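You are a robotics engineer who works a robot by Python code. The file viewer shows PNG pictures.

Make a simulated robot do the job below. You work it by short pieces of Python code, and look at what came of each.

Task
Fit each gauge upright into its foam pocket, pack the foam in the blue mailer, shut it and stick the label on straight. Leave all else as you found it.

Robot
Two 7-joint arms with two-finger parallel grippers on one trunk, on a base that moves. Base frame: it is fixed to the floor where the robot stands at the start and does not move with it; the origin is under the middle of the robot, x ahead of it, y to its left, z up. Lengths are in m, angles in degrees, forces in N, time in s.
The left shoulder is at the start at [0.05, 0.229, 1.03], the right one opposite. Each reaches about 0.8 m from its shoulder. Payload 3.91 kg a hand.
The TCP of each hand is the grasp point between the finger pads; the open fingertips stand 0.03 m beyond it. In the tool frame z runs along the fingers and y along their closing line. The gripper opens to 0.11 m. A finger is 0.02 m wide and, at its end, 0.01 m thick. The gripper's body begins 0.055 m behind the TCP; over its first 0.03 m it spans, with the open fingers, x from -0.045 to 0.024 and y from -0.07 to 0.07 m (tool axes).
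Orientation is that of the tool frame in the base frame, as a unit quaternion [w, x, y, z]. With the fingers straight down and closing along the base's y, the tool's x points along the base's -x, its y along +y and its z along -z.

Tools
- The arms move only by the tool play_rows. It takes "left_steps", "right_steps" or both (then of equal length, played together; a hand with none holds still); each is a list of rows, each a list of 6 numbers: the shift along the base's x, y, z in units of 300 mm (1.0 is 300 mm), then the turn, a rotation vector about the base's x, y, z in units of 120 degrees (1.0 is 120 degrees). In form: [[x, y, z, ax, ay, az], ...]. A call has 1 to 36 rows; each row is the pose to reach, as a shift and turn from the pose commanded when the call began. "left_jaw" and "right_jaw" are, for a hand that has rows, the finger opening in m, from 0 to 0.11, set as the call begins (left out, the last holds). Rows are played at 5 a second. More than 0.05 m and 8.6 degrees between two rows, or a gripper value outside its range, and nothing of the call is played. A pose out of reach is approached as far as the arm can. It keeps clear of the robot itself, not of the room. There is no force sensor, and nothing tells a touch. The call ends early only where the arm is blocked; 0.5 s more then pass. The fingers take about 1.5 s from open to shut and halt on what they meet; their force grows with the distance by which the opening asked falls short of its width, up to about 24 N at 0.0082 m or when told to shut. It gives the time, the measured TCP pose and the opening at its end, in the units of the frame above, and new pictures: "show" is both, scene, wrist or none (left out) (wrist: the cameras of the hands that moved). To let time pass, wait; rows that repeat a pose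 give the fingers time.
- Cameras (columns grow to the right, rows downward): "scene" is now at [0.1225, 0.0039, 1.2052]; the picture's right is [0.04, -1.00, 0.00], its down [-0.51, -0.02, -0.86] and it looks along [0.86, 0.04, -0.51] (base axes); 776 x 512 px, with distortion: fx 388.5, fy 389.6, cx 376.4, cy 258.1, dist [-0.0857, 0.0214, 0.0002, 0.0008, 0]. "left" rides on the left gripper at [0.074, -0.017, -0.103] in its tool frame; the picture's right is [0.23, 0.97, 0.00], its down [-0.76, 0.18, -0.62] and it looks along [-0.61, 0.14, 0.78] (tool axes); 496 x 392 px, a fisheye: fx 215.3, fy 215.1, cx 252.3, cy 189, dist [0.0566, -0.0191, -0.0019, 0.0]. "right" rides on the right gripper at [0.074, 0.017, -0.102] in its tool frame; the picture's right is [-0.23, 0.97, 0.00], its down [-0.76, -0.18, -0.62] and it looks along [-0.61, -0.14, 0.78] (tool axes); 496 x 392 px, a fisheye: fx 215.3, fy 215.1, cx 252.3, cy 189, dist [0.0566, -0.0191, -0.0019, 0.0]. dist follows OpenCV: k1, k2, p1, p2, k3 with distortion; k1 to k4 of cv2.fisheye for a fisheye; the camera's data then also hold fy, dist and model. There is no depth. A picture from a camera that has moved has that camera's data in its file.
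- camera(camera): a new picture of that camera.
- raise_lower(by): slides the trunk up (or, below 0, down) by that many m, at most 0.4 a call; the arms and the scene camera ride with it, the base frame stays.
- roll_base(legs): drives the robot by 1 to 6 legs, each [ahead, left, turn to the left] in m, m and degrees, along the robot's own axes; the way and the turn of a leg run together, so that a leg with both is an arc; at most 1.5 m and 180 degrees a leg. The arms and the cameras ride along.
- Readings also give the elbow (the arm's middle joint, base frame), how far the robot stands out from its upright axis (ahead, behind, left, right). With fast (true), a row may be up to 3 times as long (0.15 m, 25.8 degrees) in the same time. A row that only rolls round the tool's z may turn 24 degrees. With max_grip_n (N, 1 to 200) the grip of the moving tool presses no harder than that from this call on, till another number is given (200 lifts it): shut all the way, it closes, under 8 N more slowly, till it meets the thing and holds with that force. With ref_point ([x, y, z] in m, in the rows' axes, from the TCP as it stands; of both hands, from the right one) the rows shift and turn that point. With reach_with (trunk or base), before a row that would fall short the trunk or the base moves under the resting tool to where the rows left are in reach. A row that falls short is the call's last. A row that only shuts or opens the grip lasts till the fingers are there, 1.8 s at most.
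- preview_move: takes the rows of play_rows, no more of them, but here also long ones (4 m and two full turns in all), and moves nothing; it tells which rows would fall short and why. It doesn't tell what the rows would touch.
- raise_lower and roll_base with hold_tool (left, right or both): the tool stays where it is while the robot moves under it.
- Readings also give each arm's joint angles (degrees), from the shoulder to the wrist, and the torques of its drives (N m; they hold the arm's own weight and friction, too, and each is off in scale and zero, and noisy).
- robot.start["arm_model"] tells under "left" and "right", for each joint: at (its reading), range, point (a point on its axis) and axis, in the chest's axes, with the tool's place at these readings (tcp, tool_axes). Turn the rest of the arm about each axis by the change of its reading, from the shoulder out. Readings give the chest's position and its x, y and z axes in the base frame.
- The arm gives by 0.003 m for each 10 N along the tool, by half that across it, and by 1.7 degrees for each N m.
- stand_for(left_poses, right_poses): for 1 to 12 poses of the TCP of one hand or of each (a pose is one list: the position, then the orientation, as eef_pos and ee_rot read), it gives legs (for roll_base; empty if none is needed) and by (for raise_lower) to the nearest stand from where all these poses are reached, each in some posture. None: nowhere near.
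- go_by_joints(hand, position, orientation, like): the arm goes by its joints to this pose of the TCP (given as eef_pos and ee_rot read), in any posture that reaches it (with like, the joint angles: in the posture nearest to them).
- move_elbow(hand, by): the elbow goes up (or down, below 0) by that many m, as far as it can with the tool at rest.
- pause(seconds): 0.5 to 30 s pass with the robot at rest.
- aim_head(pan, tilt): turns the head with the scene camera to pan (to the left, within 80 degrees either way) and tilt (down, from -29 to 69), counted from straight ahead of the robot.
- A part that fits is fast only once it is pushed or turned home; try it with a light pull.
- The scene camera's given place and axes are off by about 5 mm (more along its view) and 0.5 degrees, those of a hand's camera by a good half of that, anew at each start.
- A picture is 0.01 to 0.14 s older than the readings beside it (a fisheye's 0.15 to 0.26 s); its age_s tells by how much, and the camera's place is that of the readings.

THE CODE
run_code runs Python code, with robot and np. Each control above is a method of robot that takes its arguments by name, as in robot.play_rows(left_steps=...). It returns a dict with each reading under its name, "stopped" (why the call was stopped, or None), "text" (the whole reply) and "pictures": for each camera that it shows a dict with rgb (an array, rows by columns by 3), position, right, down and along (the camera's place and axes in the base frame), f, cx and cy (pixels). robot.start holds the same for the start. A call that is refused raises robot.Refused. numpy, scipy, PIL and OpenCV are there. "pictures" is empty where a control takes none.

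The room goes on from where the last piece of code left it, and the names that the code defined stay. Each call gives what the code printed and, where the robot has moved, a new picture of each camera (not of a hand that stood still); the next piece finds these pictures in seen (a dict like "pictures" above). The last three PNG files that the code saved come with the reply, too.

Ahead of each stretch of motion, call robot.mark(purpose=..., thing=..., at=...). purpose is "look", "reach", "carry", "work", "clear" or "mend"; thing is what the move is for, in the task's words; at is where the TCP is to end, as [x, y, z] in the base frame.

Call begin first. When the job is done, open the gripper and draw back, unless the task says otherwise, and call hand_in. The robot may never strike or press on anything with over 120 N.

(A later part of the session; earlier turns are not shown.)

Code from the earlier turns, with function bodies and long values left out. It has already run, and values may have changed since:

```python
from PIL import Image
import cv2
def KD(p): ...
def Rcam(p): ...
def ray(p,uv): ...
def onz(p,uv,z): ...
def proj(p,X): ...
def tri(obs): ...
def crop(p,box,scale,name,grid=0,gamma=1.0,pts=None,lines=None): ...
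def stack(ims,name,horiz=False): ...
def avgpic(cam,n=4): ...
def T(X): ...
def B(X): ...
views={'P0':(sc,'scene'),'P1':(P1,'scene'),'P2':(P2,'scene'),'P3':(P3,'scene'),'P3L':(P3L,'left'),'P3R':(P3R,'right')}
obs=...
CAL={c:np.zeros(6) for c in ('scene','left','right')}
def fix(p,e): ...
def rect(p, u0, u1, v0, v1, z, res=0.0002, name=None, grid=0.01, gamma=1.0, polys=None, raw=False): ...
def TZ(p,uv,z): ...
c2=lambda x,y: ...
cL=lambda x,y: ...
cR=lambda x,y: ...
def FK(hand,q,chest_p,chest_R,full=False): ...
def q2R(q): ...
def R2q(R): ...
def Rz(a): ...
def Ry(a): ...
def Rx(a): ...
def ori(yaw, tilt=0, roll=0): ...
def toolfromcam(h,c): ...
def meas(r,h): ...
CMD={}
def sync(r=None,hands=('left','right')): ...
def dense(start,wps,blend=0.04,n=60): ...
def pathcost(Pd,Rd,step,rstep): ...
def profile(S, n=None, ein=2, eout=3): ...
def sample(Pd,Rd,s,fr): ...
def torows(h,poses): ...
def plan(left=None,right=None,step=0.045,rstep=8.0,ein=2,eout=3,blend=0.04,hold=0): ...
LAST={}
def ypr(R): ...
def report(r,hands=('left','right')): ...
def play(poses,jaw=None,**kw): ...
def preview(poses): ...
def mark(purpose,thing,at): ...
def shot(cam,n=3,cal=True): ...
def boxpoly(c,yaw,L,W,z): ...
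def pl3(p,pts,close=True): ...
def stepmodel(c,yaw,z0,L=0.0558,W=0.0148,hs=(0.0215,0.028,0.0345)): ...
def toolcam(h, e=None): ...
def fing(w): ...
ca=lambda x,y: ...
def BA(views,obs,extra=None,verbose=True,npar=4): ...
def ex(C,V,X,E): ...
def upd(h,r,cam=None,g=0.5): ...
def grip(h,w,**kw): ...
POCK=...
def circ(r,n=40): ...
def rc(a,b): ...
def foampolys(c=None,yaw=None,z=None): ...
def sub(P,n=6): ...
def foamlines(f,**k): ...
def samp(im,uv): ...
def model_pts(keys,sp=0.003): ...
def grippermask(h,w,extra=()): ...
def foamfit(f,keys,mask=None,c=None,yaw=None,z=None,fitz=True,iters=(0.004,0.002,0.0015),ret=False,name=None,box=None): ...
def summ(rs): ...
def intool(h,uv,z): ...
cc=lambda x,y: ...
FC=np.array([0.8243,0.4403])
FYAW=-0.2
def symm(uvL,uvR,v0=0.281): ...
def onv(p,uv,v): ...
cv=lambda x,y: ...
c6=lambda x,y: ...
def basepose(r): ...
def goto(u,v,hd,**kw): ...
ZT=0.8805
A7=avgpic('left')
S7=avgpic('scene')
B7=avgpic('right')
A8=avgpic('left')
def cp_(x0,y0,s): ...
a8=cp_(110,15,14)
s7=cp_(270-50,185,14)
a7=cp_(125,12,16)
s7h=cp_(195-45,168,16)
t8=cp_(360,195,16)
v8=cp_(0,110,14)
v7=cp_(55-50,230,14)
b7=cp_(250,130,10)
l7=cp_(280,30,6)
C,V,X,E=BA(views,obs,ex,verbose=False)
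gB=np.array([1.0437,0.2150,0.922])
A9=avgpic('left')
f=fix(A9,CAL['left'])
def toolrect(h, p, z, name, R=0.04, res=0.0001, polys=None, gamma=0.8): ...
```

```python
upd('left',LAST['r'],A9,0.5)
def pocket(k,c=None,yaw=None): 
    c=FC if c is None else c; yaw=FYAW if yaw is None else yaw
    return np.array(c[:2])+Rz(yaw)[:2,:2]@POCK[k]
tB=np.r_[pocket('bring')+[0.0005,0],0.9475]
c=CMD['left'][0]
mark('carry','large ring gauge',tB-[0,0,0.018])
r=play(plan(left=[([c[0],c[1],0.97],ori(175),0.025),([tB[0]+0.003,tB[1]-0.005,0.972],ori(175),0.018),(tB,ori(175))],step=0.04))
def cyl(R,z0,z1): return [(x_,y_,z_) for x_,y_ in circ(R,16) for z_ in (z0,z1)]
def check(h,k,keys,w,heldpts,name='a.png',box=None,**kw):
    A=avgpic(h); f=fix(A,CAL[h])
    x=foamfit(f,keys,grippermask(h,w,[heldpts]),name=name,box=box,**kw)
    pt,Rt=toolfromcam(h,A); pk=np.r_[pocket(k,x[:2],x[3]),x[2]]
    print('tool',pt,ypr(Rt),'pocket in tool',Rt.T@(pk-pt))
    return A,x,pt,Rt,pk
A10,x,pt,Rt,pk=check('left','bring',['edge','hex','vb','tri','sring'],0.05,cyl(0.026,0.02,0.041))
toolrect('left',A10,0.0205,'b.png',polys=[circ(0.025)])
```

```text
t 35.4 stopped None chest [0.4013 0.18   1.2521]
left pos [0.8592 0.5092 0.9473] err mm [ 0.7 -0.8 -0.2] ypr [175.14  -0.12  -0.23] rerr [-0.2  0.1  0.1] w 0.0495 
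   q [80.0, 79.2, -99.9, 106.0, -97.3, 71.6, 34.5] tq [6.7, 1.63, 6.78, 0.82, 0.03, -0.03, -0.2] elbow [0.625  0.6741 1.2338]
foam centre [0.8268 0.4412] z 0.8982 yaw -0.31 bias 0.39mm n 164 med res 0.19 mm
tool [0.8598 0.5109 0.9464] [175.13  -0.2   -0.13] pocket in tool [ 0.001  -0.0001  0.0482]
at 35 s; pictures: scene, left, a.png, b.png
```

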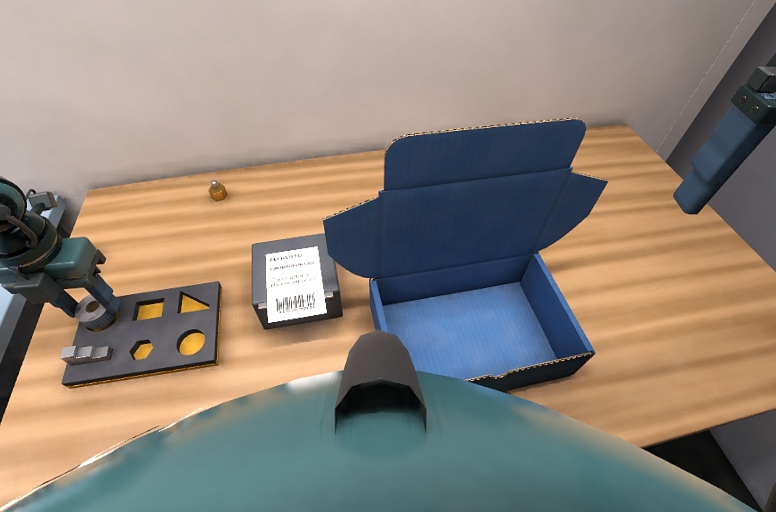

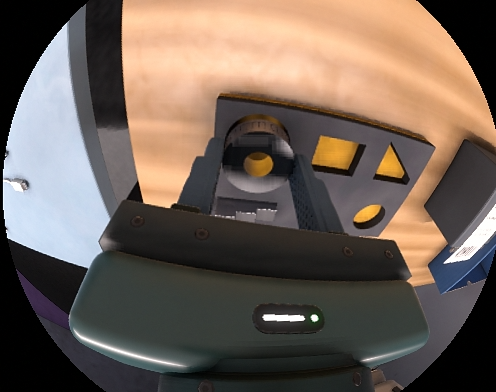

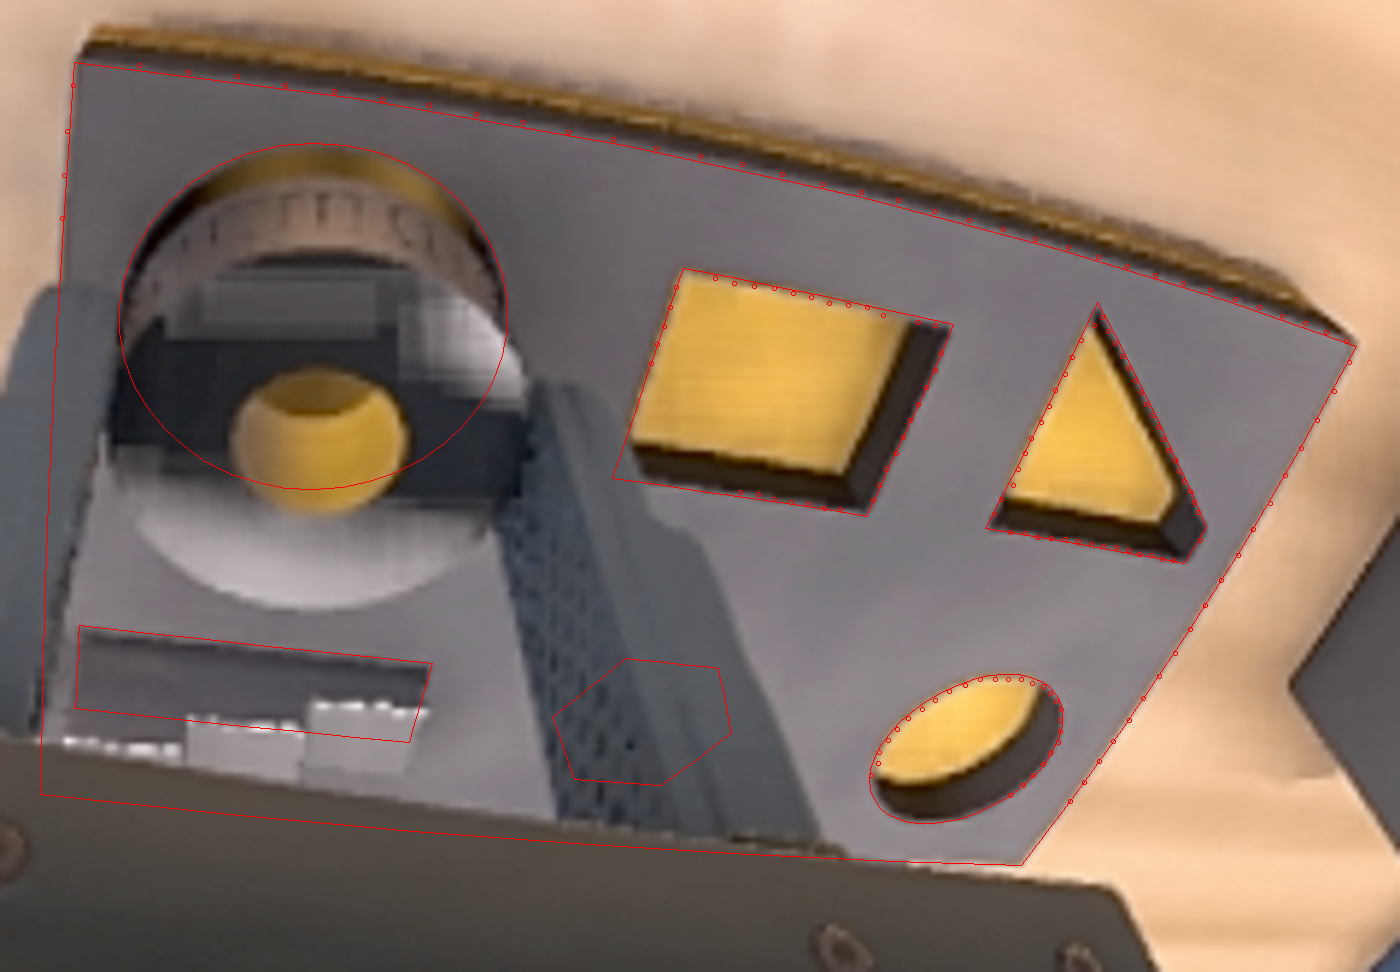

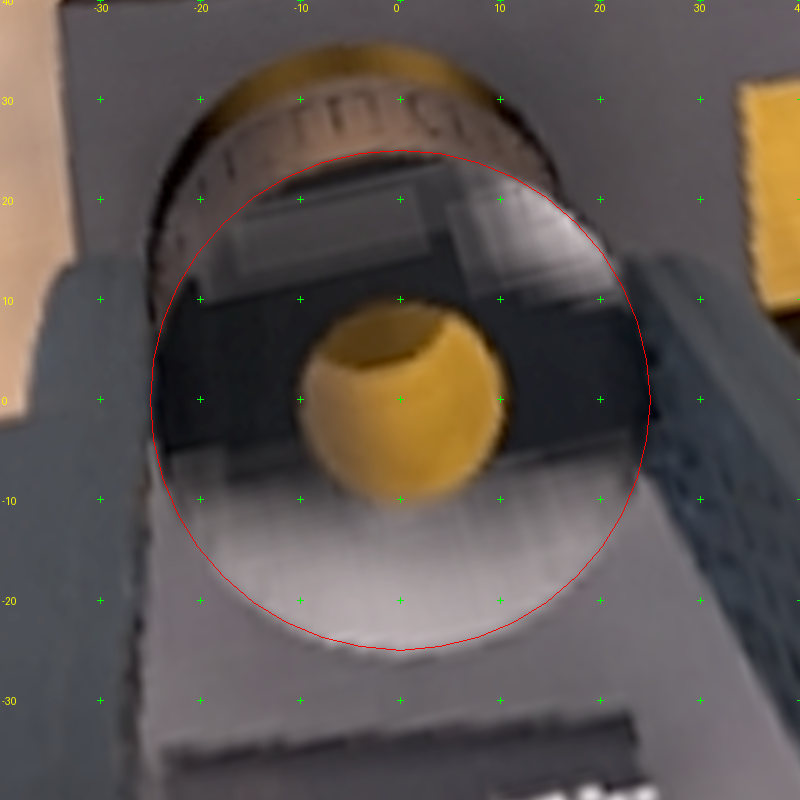

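```python
def insert(h,d,depth,fr=(0.03,0.17,0.42,0.7,0.9,1.0),dyaw=0):
    p0,Rk=CMD[h]; Rk=Rz(dyaw)@Rk
    return play({h:[(p0+np.r_[d[0],d[1],-depth*k],Rk) for k in fr]})
d=Rt@np.array([0.0012,-0.0003,0])
mark('work','large ring gauge',CMD['left'][0]+d-[0,0,0.0183])
r=insert('left',d,0.0183)
A11,x,pt,Rt,pk=check('left','bring',['edge','hex','vb','tri','sring'],0.05,cyl(0.026,0.02,0.041),c=x[:2],z=x[2],yaw=x[3])
```

```text
t 36.8 stopped None chest [0.4011 0.1799 1.2521]
left pos [0.8604 0.5093 0.9297] err mm [ 0.7 -0.9  0.5] ypr [175.14  -0.11  -0.11] rerr [-0.1  0.1  0.1] w 0.0495 
   q [77.9, 77.8, -100.6, 104.3, -98.3, 69.0, 34.6] tq [7.02, 2.28, 6.42, 1.35, -0.11, -0.11, -0.05] elbow [0.6358 0.6719 1.2293]
foam centre [0.8258 0.4418] z 0.8980 yaw -0.26 bias 0.39mm n 145 med res 0.19 mm
tool [0.8609 0.5112 0.9299] [175.17  -0.17  -0.  ] pocket in tool [-0.0013 -0.0001  0.032 ]
at 37 s; pictures: scene, left, a.png
```

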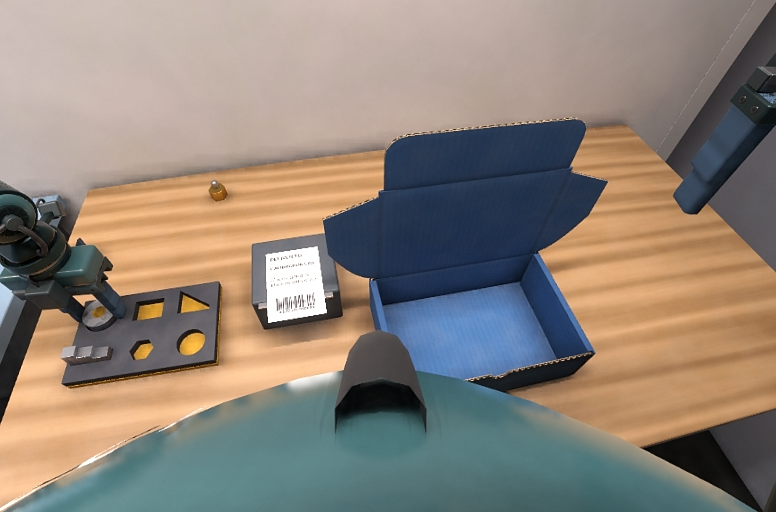

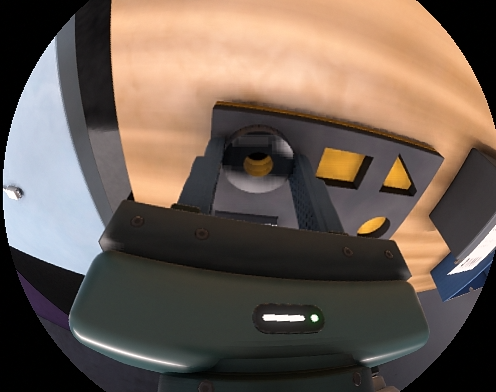

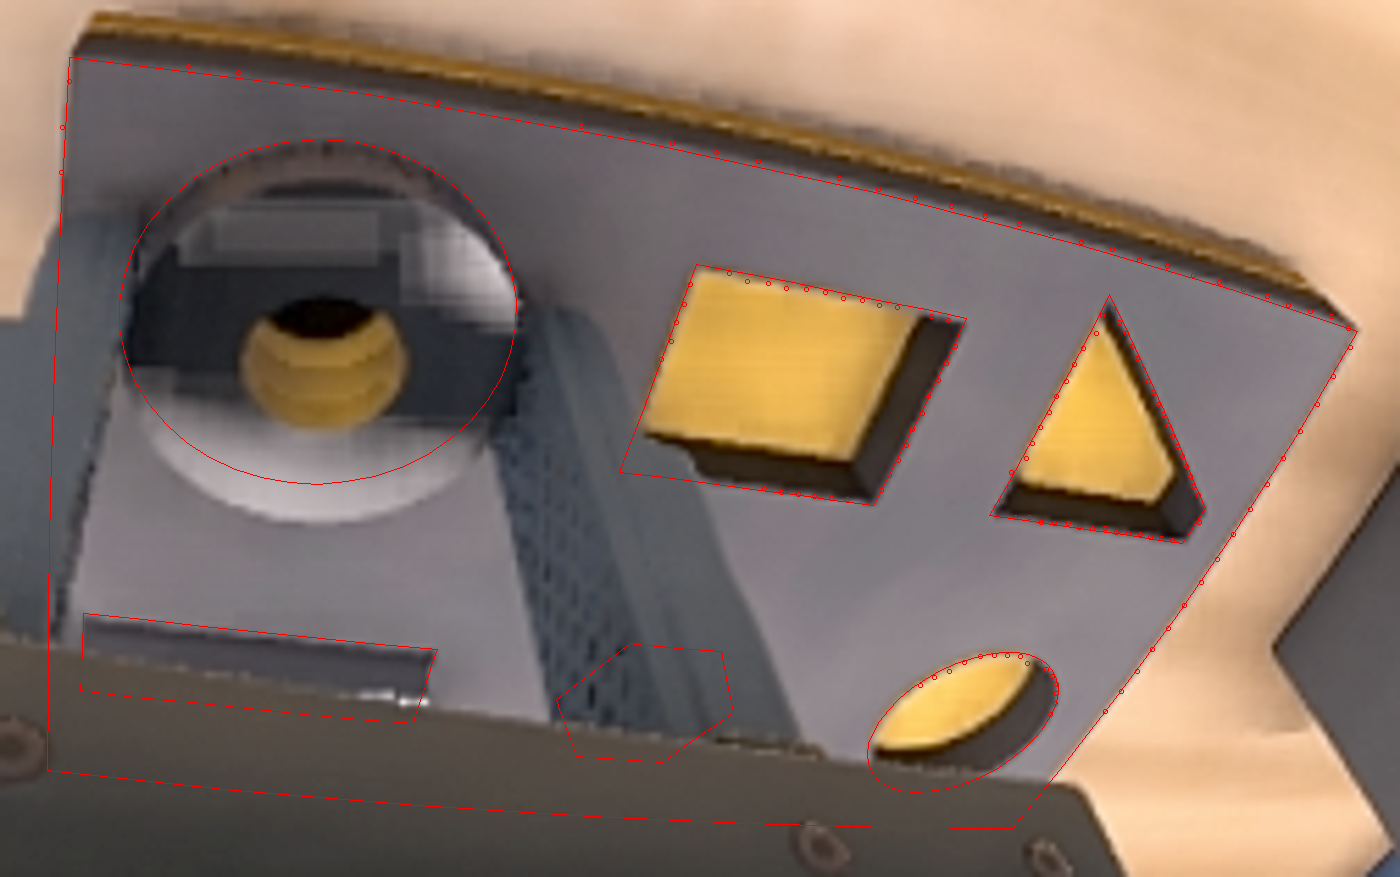

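```python
FC=np.array([0.8255,0.4412]); FYAW=-0.27; ZF=0.8995
mark('clear','large ring gauge',CMD['left'][0]+[0,0,0.04])
r=grip('left',0.06)
def bytip(tip,R): return np.array(tip,float)-0.03*R[:,2]
oH=ori(157.8,13); gH=bytip([1.115,0.3528,ZT+0.012],oH)
c=CMD['left'][0]
mark('reach','hex gauge',gH)
pl=plan(left=[([c[0],c[1],0.975],ori(175),0.025),(gH+[0,0,0.055],oH)])
preview(pl)
r=play(pl)
A12=avgpic('left'); f=fix(A12,CAL['left'])
def hexp(c,R,a0): return [np.array(c[:2])+R*np.array([np.cos(a),np.sin(a)]) for a in np.radians(a0+np.arange(6)*60)]
rect(f,1.085,1.145,0.323,0.383,0.8987,res=0.00007,name='a.png',polys=[hexp([1.115,0.3528],0.0157,37.8)])
print(toolfromcam('left',A12)[0])
S12=avgpic('scene'); g=fix(S12,CAL['scene']); xs=foamfit(g,['edge','hex','vb','tri','sring'],fitz=False,name='b.png')
```

```text
t 37.3 stopped None chest [0.4011 0.1798 1.2521]
left pos [0.8606 0.5092 0.9298] err mm [ 0.9 -1.   0.6] ypr [175.03  -0.11   0.  ] rerr [0.  0.1 0. ] w 0.0595 
   q [77.9, 77.8, -100.6, 104.3, -98.4, 69.0, 34.7] tq [6.35, 2.26, 6.27, 0.85, 0.02, -0.07, -0.12] elbow [0.6358 0.6719 1.2293]
9 rows; every row is in reach
t 39.5 stopped None chest [0.4002 0.1805 1.2553]
left pos [1.1091 0.3563 0.9758] err mm [ 0.3  1.  -0.9] ypr [157.88  12.91  -0.17] rerr [-0.1  0.1  0.1] w 0.0595 
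   q [81.0, 29.2, -91.0, 41.5, -91.3, 67.7, 1.7] tq [13.99, 1.6, 4.67, 0.56, -0.01, -0.4, 0.01] elbow [0.7912 0.4709 1.2118]
[1.1101 0.3568 0.9765]
foam centre [0.8247 0.4413] z 0.8995 yaw -0.28 bias 0.48mm n 263 med res 0.26 mm
at 40 s; pictures: scene, left, a.png, b.png
```

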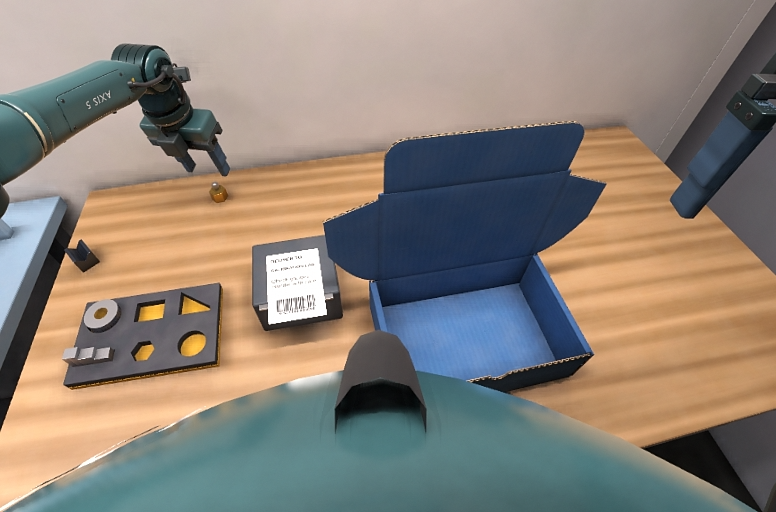

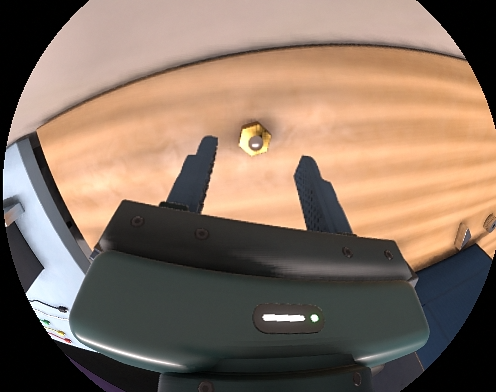

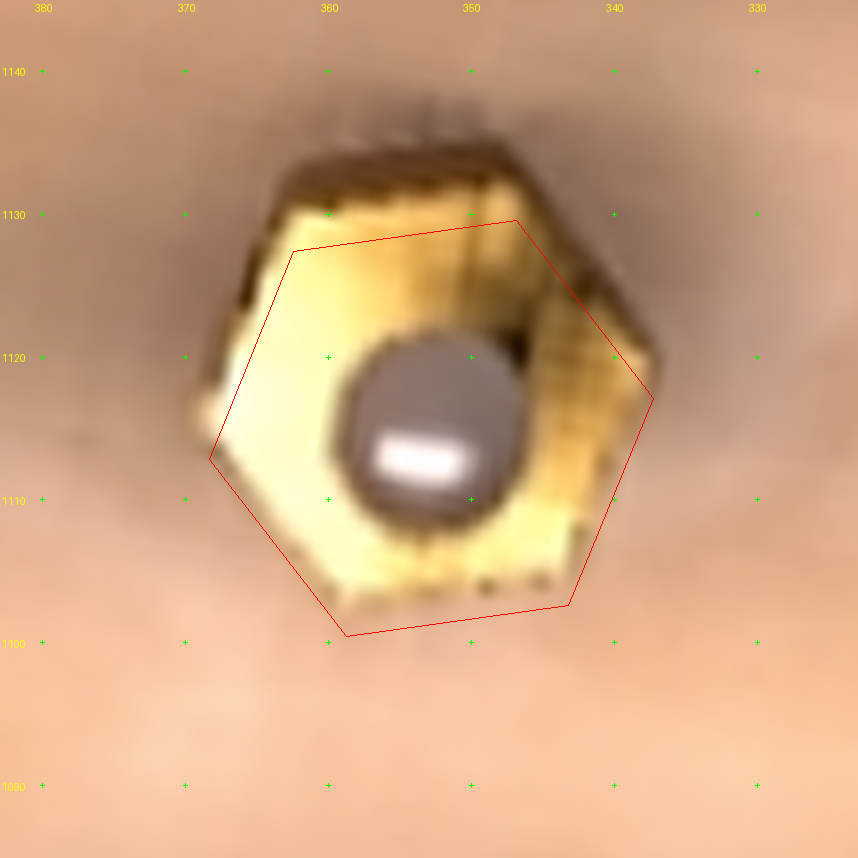

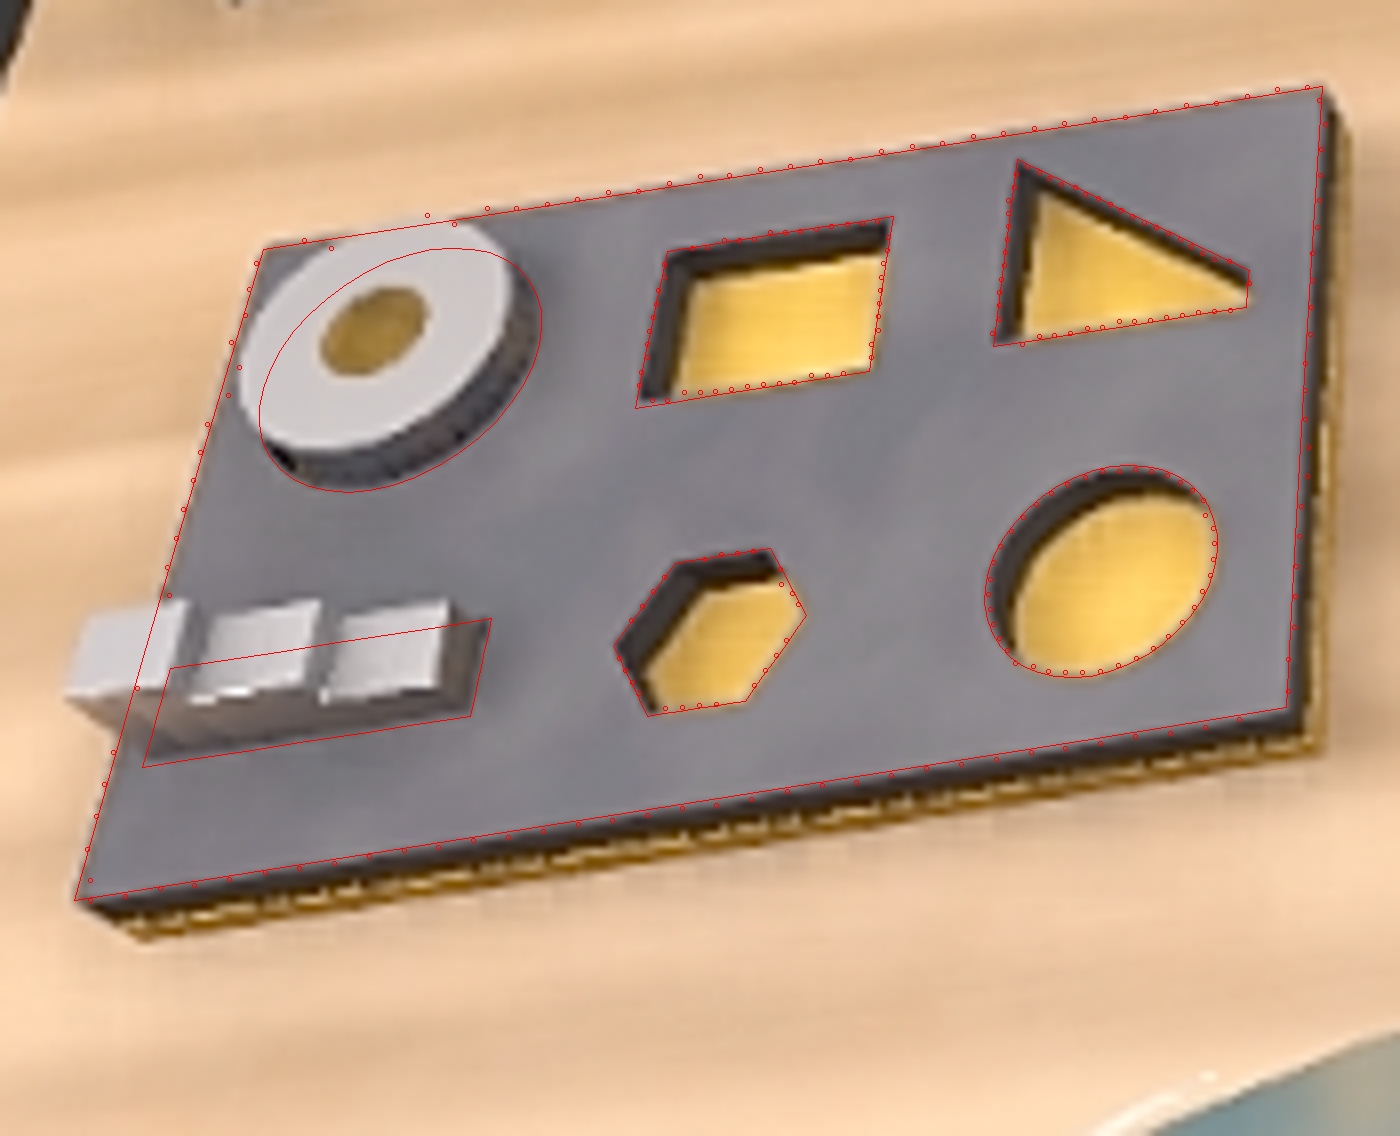

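```python
FC=np.array([0.8250,0.4413])
gH=bytip([1.1160,0.3517,ZT+0.0122],oH)
mark('reach','hex gauge',gH)
r=play(plan(left=[(gH,oH)],step=0.03),jaw={'left':0.045})
r=grip('left',0.0)
A13=avgpic('left'); f=fix(A13,CAL['left']); pt,Rt=toolfromcam('left',A13); print(pt,ypr(Rt))
rect(f,1.085,1.145,0.323,0.383,0.8987,res=0.00007,name='a.png',polys=[hexp([1.1165,0.3525],0.0157,37.8)])
```

```text
t 40.8 stopped None chest [0.4002 0.1805 1.2553]
left pos [1.1103 0.3531 0.9211] err mm [ 0.5 -1.1 -0.8] ypr [157.88  12.91  -0.17] rerr [-0.1  0.1  0.1] w 0.0445 
   q [75.5, 24.9, -90.6, 33.4, -90.9, 62.5, -2.4] tq [14.49, 2.24, 3.72, 0.38, -0.14, -0.34, -0.05] elbow [0.7941 0.4528 1.1833]
t 41.5 stopped None chest [0.4002 0.1805 1.2553]
left pos [1.1102 0.3532 0.921 ] err mm [ 0.4 -1.  -0.9] ypr [157.88  12.91  -0.17] rerr [-0.1  0.1  0.1] w 0.0272 
   q [75.5, 25.0, -90.6, 33.5, -90.9, 62.5, -2.4] tq [15.13, 1.73, 4.06, 0.02, -0.03, -0.21, -0.14] elbow [0.7941 0.4528 1.1833]
[1.1093 0.3556 0.9229] [157.81  12.92  -0.14]
at 42 s; pictures: scene, left, a.png
```

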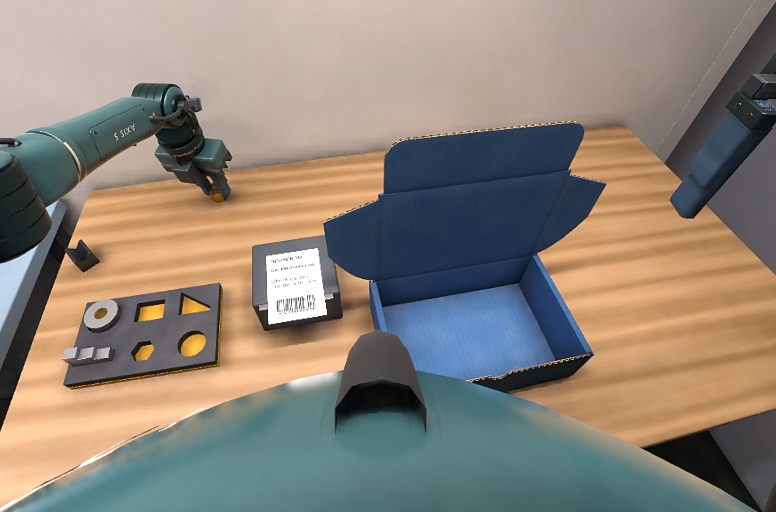

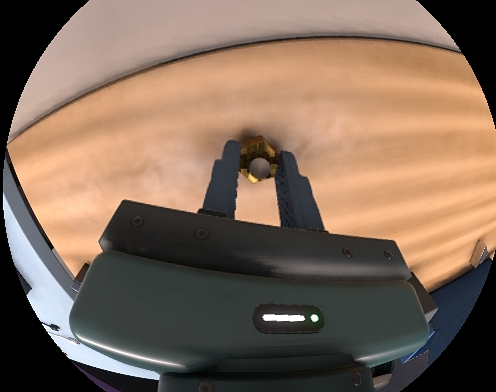

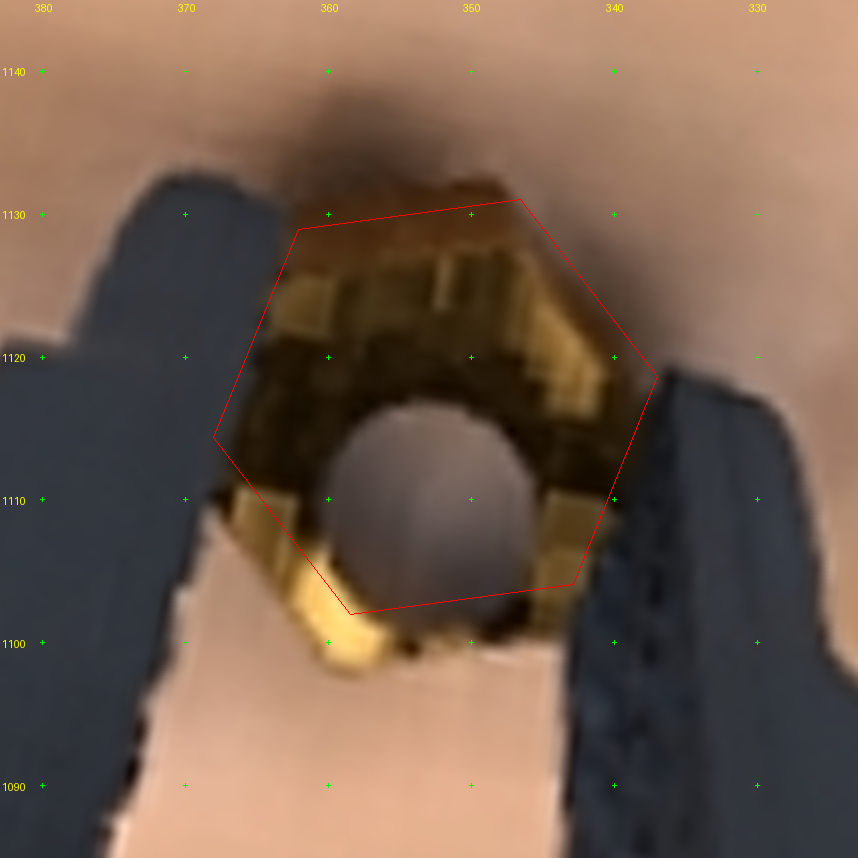

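```python
oH2=ori(149.7,13)
tH=np.r_[pocket('hex')-(Rz(-30.3)@[0.0047,0,0])[:2],0.947]
c=CMD['left'][0]
mark('carry','hex gauge',tH-[0,0,0.015])
r=play(plan(left=[([c[0]-0.004,c[1],0.97],oH,0.025),([tH[0]+0.005,tH[1]-0.001,0.972],oH2,0.018),(tH,oH2)],step=0.04))
A14,x,pt,Rt,pk=check('left','hex',['edge','vb','tri','sring'],0.0272,cyl(0.02,0.015,0.044))
f=fix(A14,CAL['left'])
print('pocket',pk)
rect(f,pk[0]-0.03,pk[0]+0.03,pk[1]-0.03,pk[1]+0.03,pt[2]-0.0231,res=0.00007,name='b.png',polys=[hexp(pk,0.0157,30+x[3]),hexp(pk,0.0172,30+x[3])],gamma=0.7)
rect(f,pk[0]-0.03,pk[0]+0.03,pk[1]-0.03,pk[1]+0.03,pt[2]-0.0413,res=0.00007,name='c.png',polys=[hexp(pk,0.0157,30+x[3])],gamma=0.7)
```

```text
t 44.3 stopped None chest [0.4002 0.1806 1.2558]
left pos [0.7868 0.4425 0.9471] err mm [-0.7 -1.3  0.1] ypr [149.79  12.84  -0.09] rerr [-0.   0.2  0.1] w 0.0271 
   q [71.8, 87.2, -99.4, 130.2, -116.2, 58.5, 30.7] tq [4.09, 2.66, 5.63, 1.83, -0.11, -0.2, -0.1] elbow [0.5847 0.6915 1.2405]
foam centre [0.8255 0.4424] z 0.8966 yaw -0.27 bias 0.38mm n 213 med res 0.19 mm
tool [0.7887 0.4457 0.9476] [149.88  12.91  -0.11] pocket in tool [-0.007   0.0009  0.0508]
pocket [0.7921 0.4426 0.8966]
at 44 s; pictures: scene, left, a.png, b.png, c.png
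```

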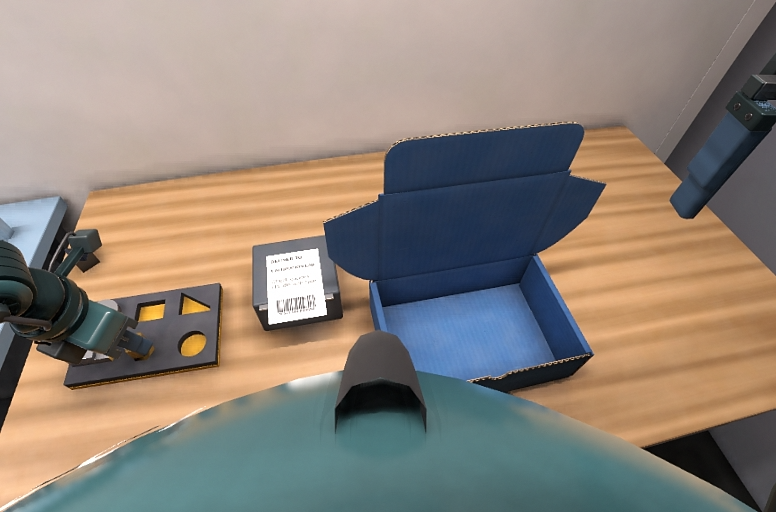

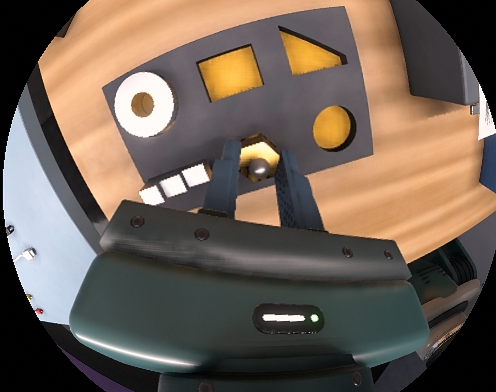

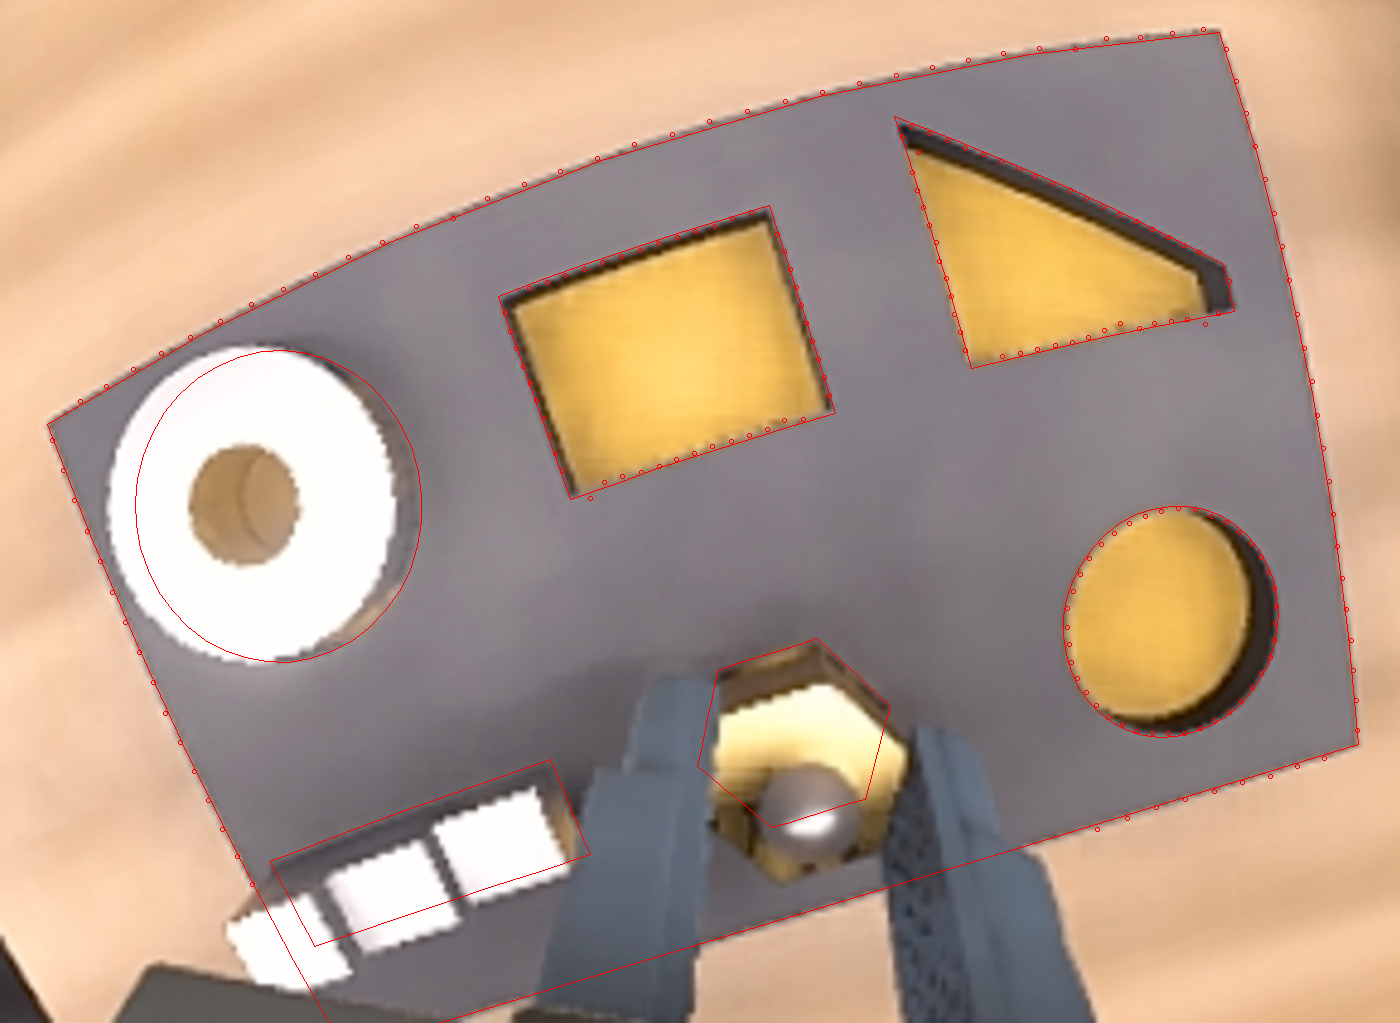

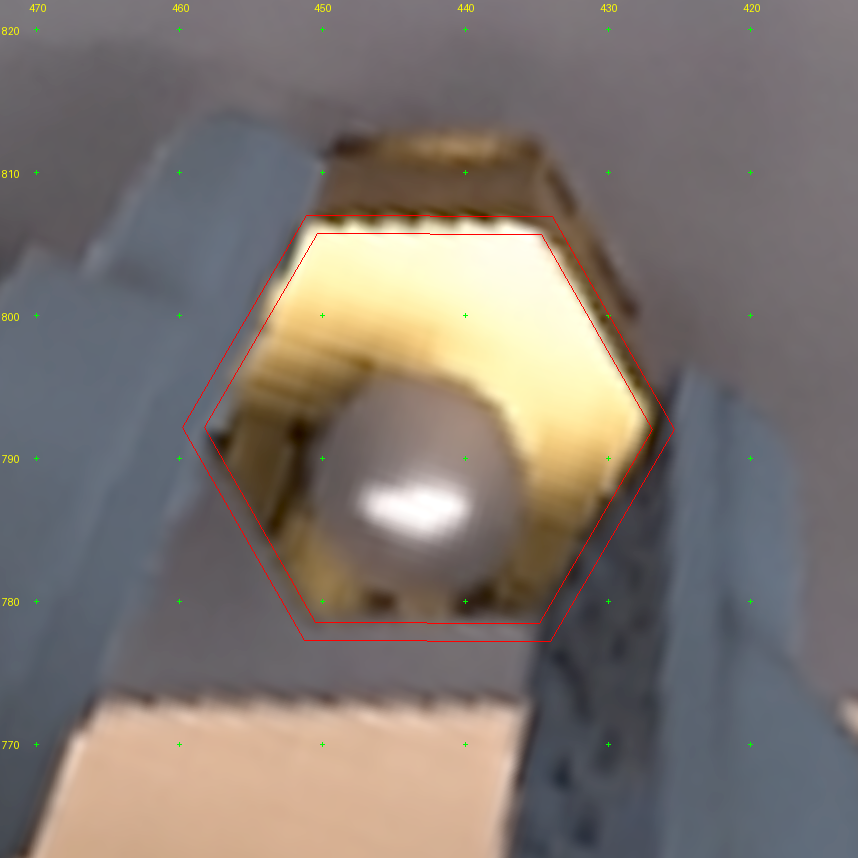

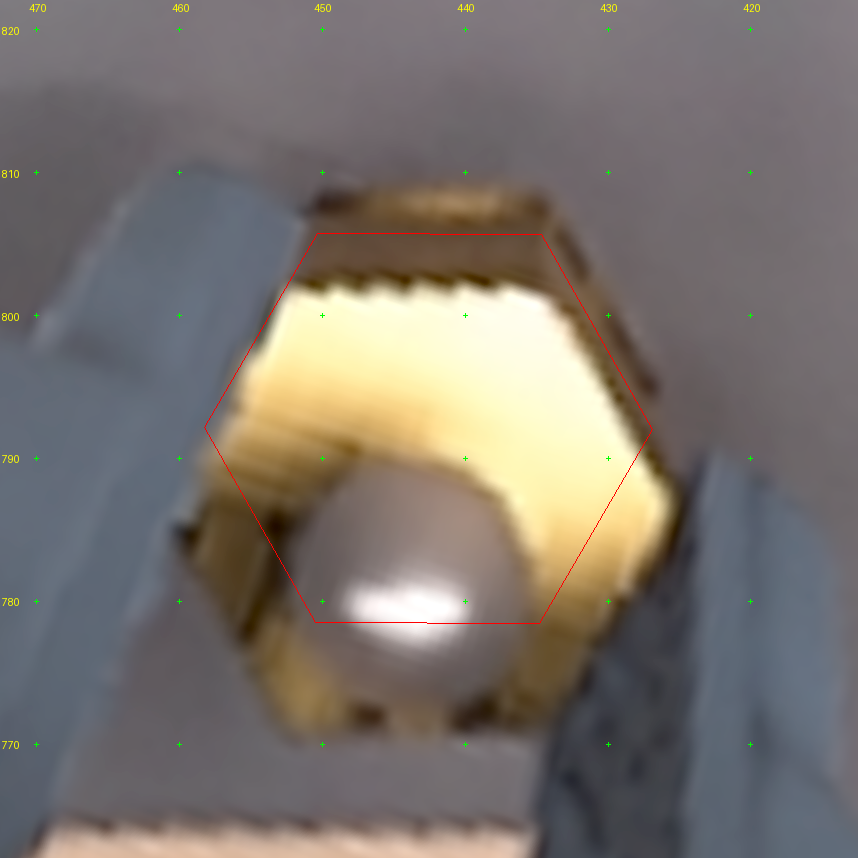

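```python
mark('work','hex gauge',CMD['left'][0]+[-0.0005,0,-0.016])
r=insert('left',[-0.0005,0.0],0.016)
A15,x,pt,Rt,pk=check('left','hex',['edge','vb','tri','sring'],0.0272,cyl(0.02,0.015,0.044),c=x[:2],z=x[2],yaw=x[3])
```

```text
t 45.9 stopped None chest [0.4001 0.1805 1.2558]
left pos [0.7876 0.4447 0.9311] err mm [0.6 0.9 0.1] ypr [149.79  12.84  -0.09] rerr [-0.   0.2  0.1] w 0.0271 
   q [69.8, 85.8, -100.6, 128.6, -118.7, 56.2, 31.8] tq [3.8, 2.85, 5.43, 1.61, -0.23, -0.21, 0.01] elbow [0.5915 0.6878 1.2365]
foam centre [0.8259 0.4425] z 0.8992 yaw -0.30 bias 0.38mm n 205 med res 0.17 mm
tool [0.7883 0.4463 0.9315] [149.86  12.94  -0.06] pocket in tool [-0.002   0.001   0.0326]
at 46 s; pictures: scene, left, a.png
```

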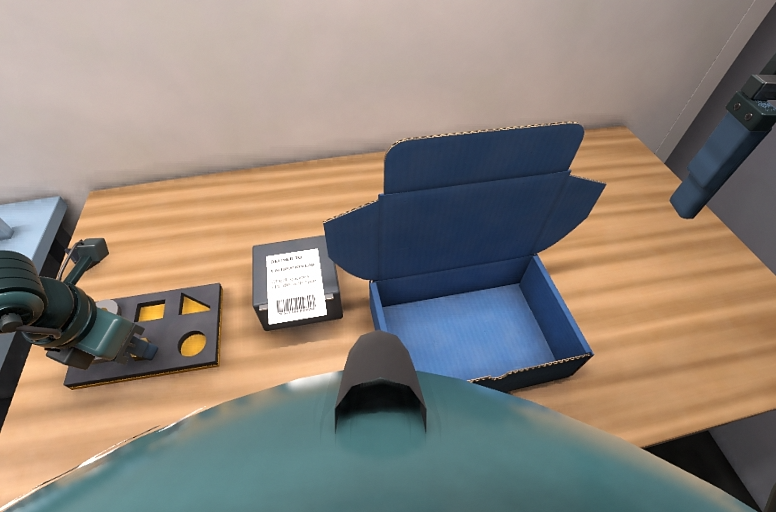

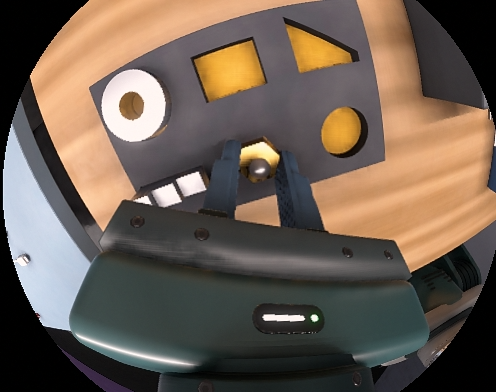

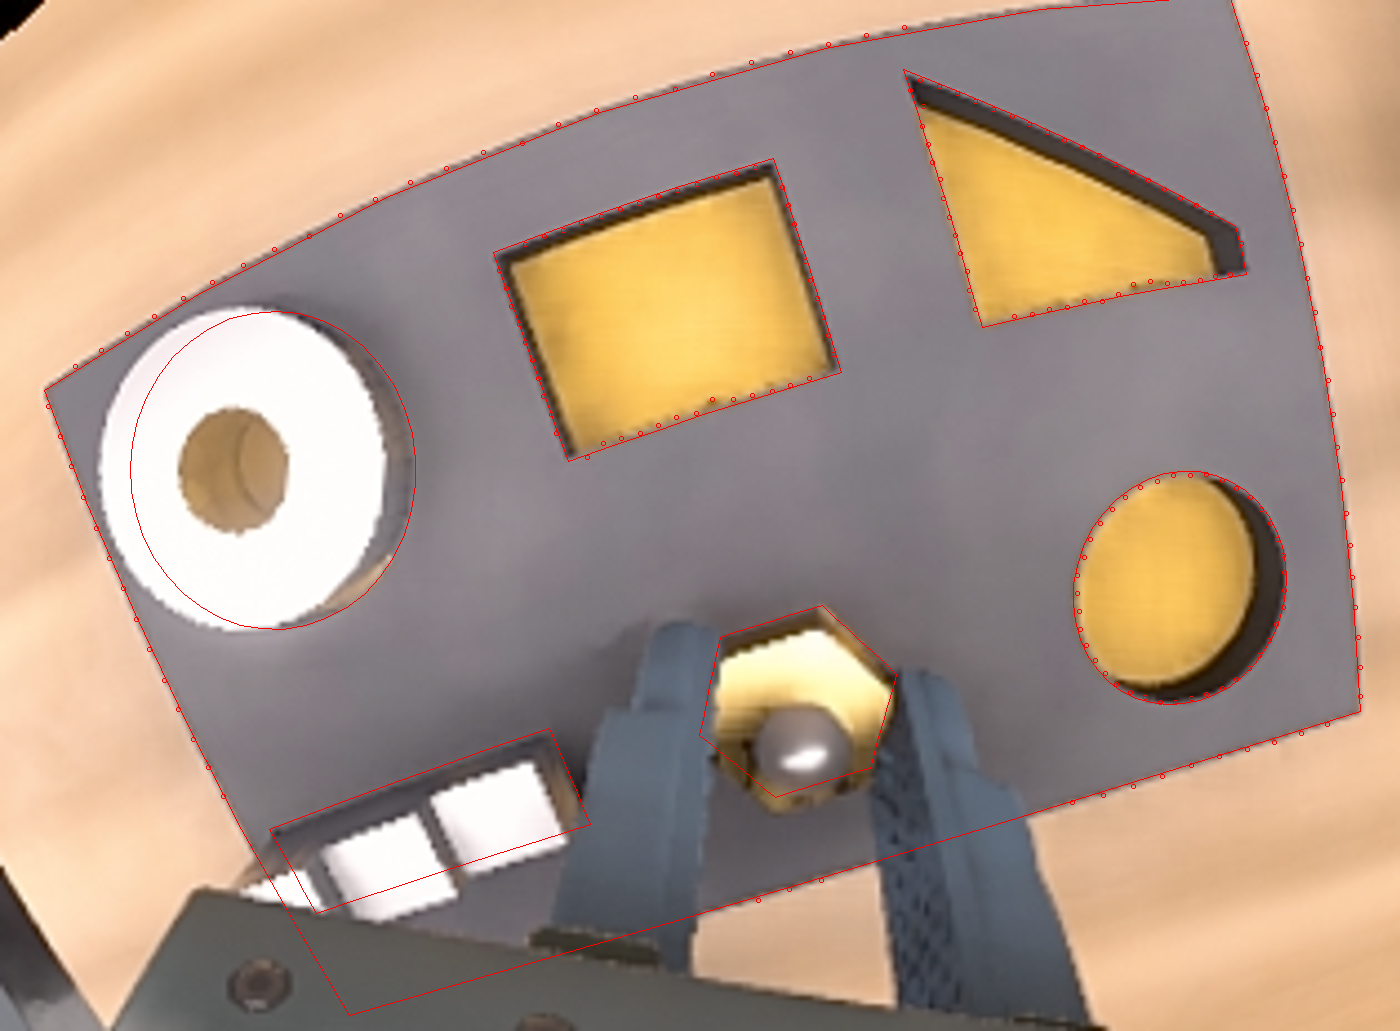

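```python
FC=np.array([0.8252,0.4415])
mark('clear','hex gauge',CMD['left'][0]+[0,0,0.04])
r=grip('left',0.036)
c=CMD['left'][0]
gV=np.array([0.9996,0.5839,0.924]); oV=ori(128.2)
r=play(plan(left=[(c+[0,0,0.035],oH2)],step=0.03,eout=1))
mark('reach','V-block gauge',gV)
r=play(plan(left=[([0.83,0.47,0.99],ori(145,10),0.03),(gV+[0,0,0.055],oV)],ein=1),jaw={'left':0.06})
A16=avgpic('left'); f=fix(A16,CAL['left']); pt,Rt=toolfromcam('left',A16); print(pt,ypr(Rt))
rect(f,0.96,1.04,0.545,0.625,0.9095,res=0.0001,name='a.png',polys=[boxpoly(gV,38.2,0.0415,0.0318,0)],gamma=0.7)
S16=avgpic('scene'); crop(S16,(50,270,240,400),7,'b.png')
```

```text
t 46.4 stopped None chest [0.4001 0.1805 1.2558]
left pos [0.7876 0.4446 0.9311] err mm [0.6 0.8 0.1] ypr [149.79  12.84  -0.09] rerr [-0.   0.2  0.1] w 0.0359 
   q [69.8, 85.8, -100.6, 128.7, -118.7, 56.2, 31.8] tq [3.99, 3.78, 5.33, 1.95, -0.12, -0.28, -0.11] elbow [0.5915 0.6878 1.2365]
t 47.3 stopped None chest [0.4002 0.1805 1.2557]
left pos [0.7873 0.444  0.9664] err mm [0.2 0.1 0.4] ypr [149.8   12.95  -0.07] rerr [-0.   0.1  0.1] w 0.0359 
   q [72.8, 88.7, -96.6, 131.8, -113.2, 61.3, 29.4] tq [4.07, 2.94, 5.65, 2.06, -0.07, -0.17, -0.1] elbow [0.5773 0.6968 1.249 ]
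t 49.1 stopped None chest [0.3994 0.1808 1.2532]
left pos [1.0001 0.5824 0.9802] err mm [ 0.5 -1.5  1.2] ypr [128.28   0.15  -0.06] rerr [-0.2 -0.   0.1] w 0.0601 
   q [83.6, 61.2, -96.7, 61.1, -86.6, 77.7, -40.8] tq [10.6, 2.24, 5.96, -0.11, -0.08, -0.15, -0.01] elbow [0.7071 0.6224 1.2312]
[0.9999 0.5855 0.9805] [128.41   0.15  -0.03]
at 49 s; pictures: scene, left, a.png, b.png
```

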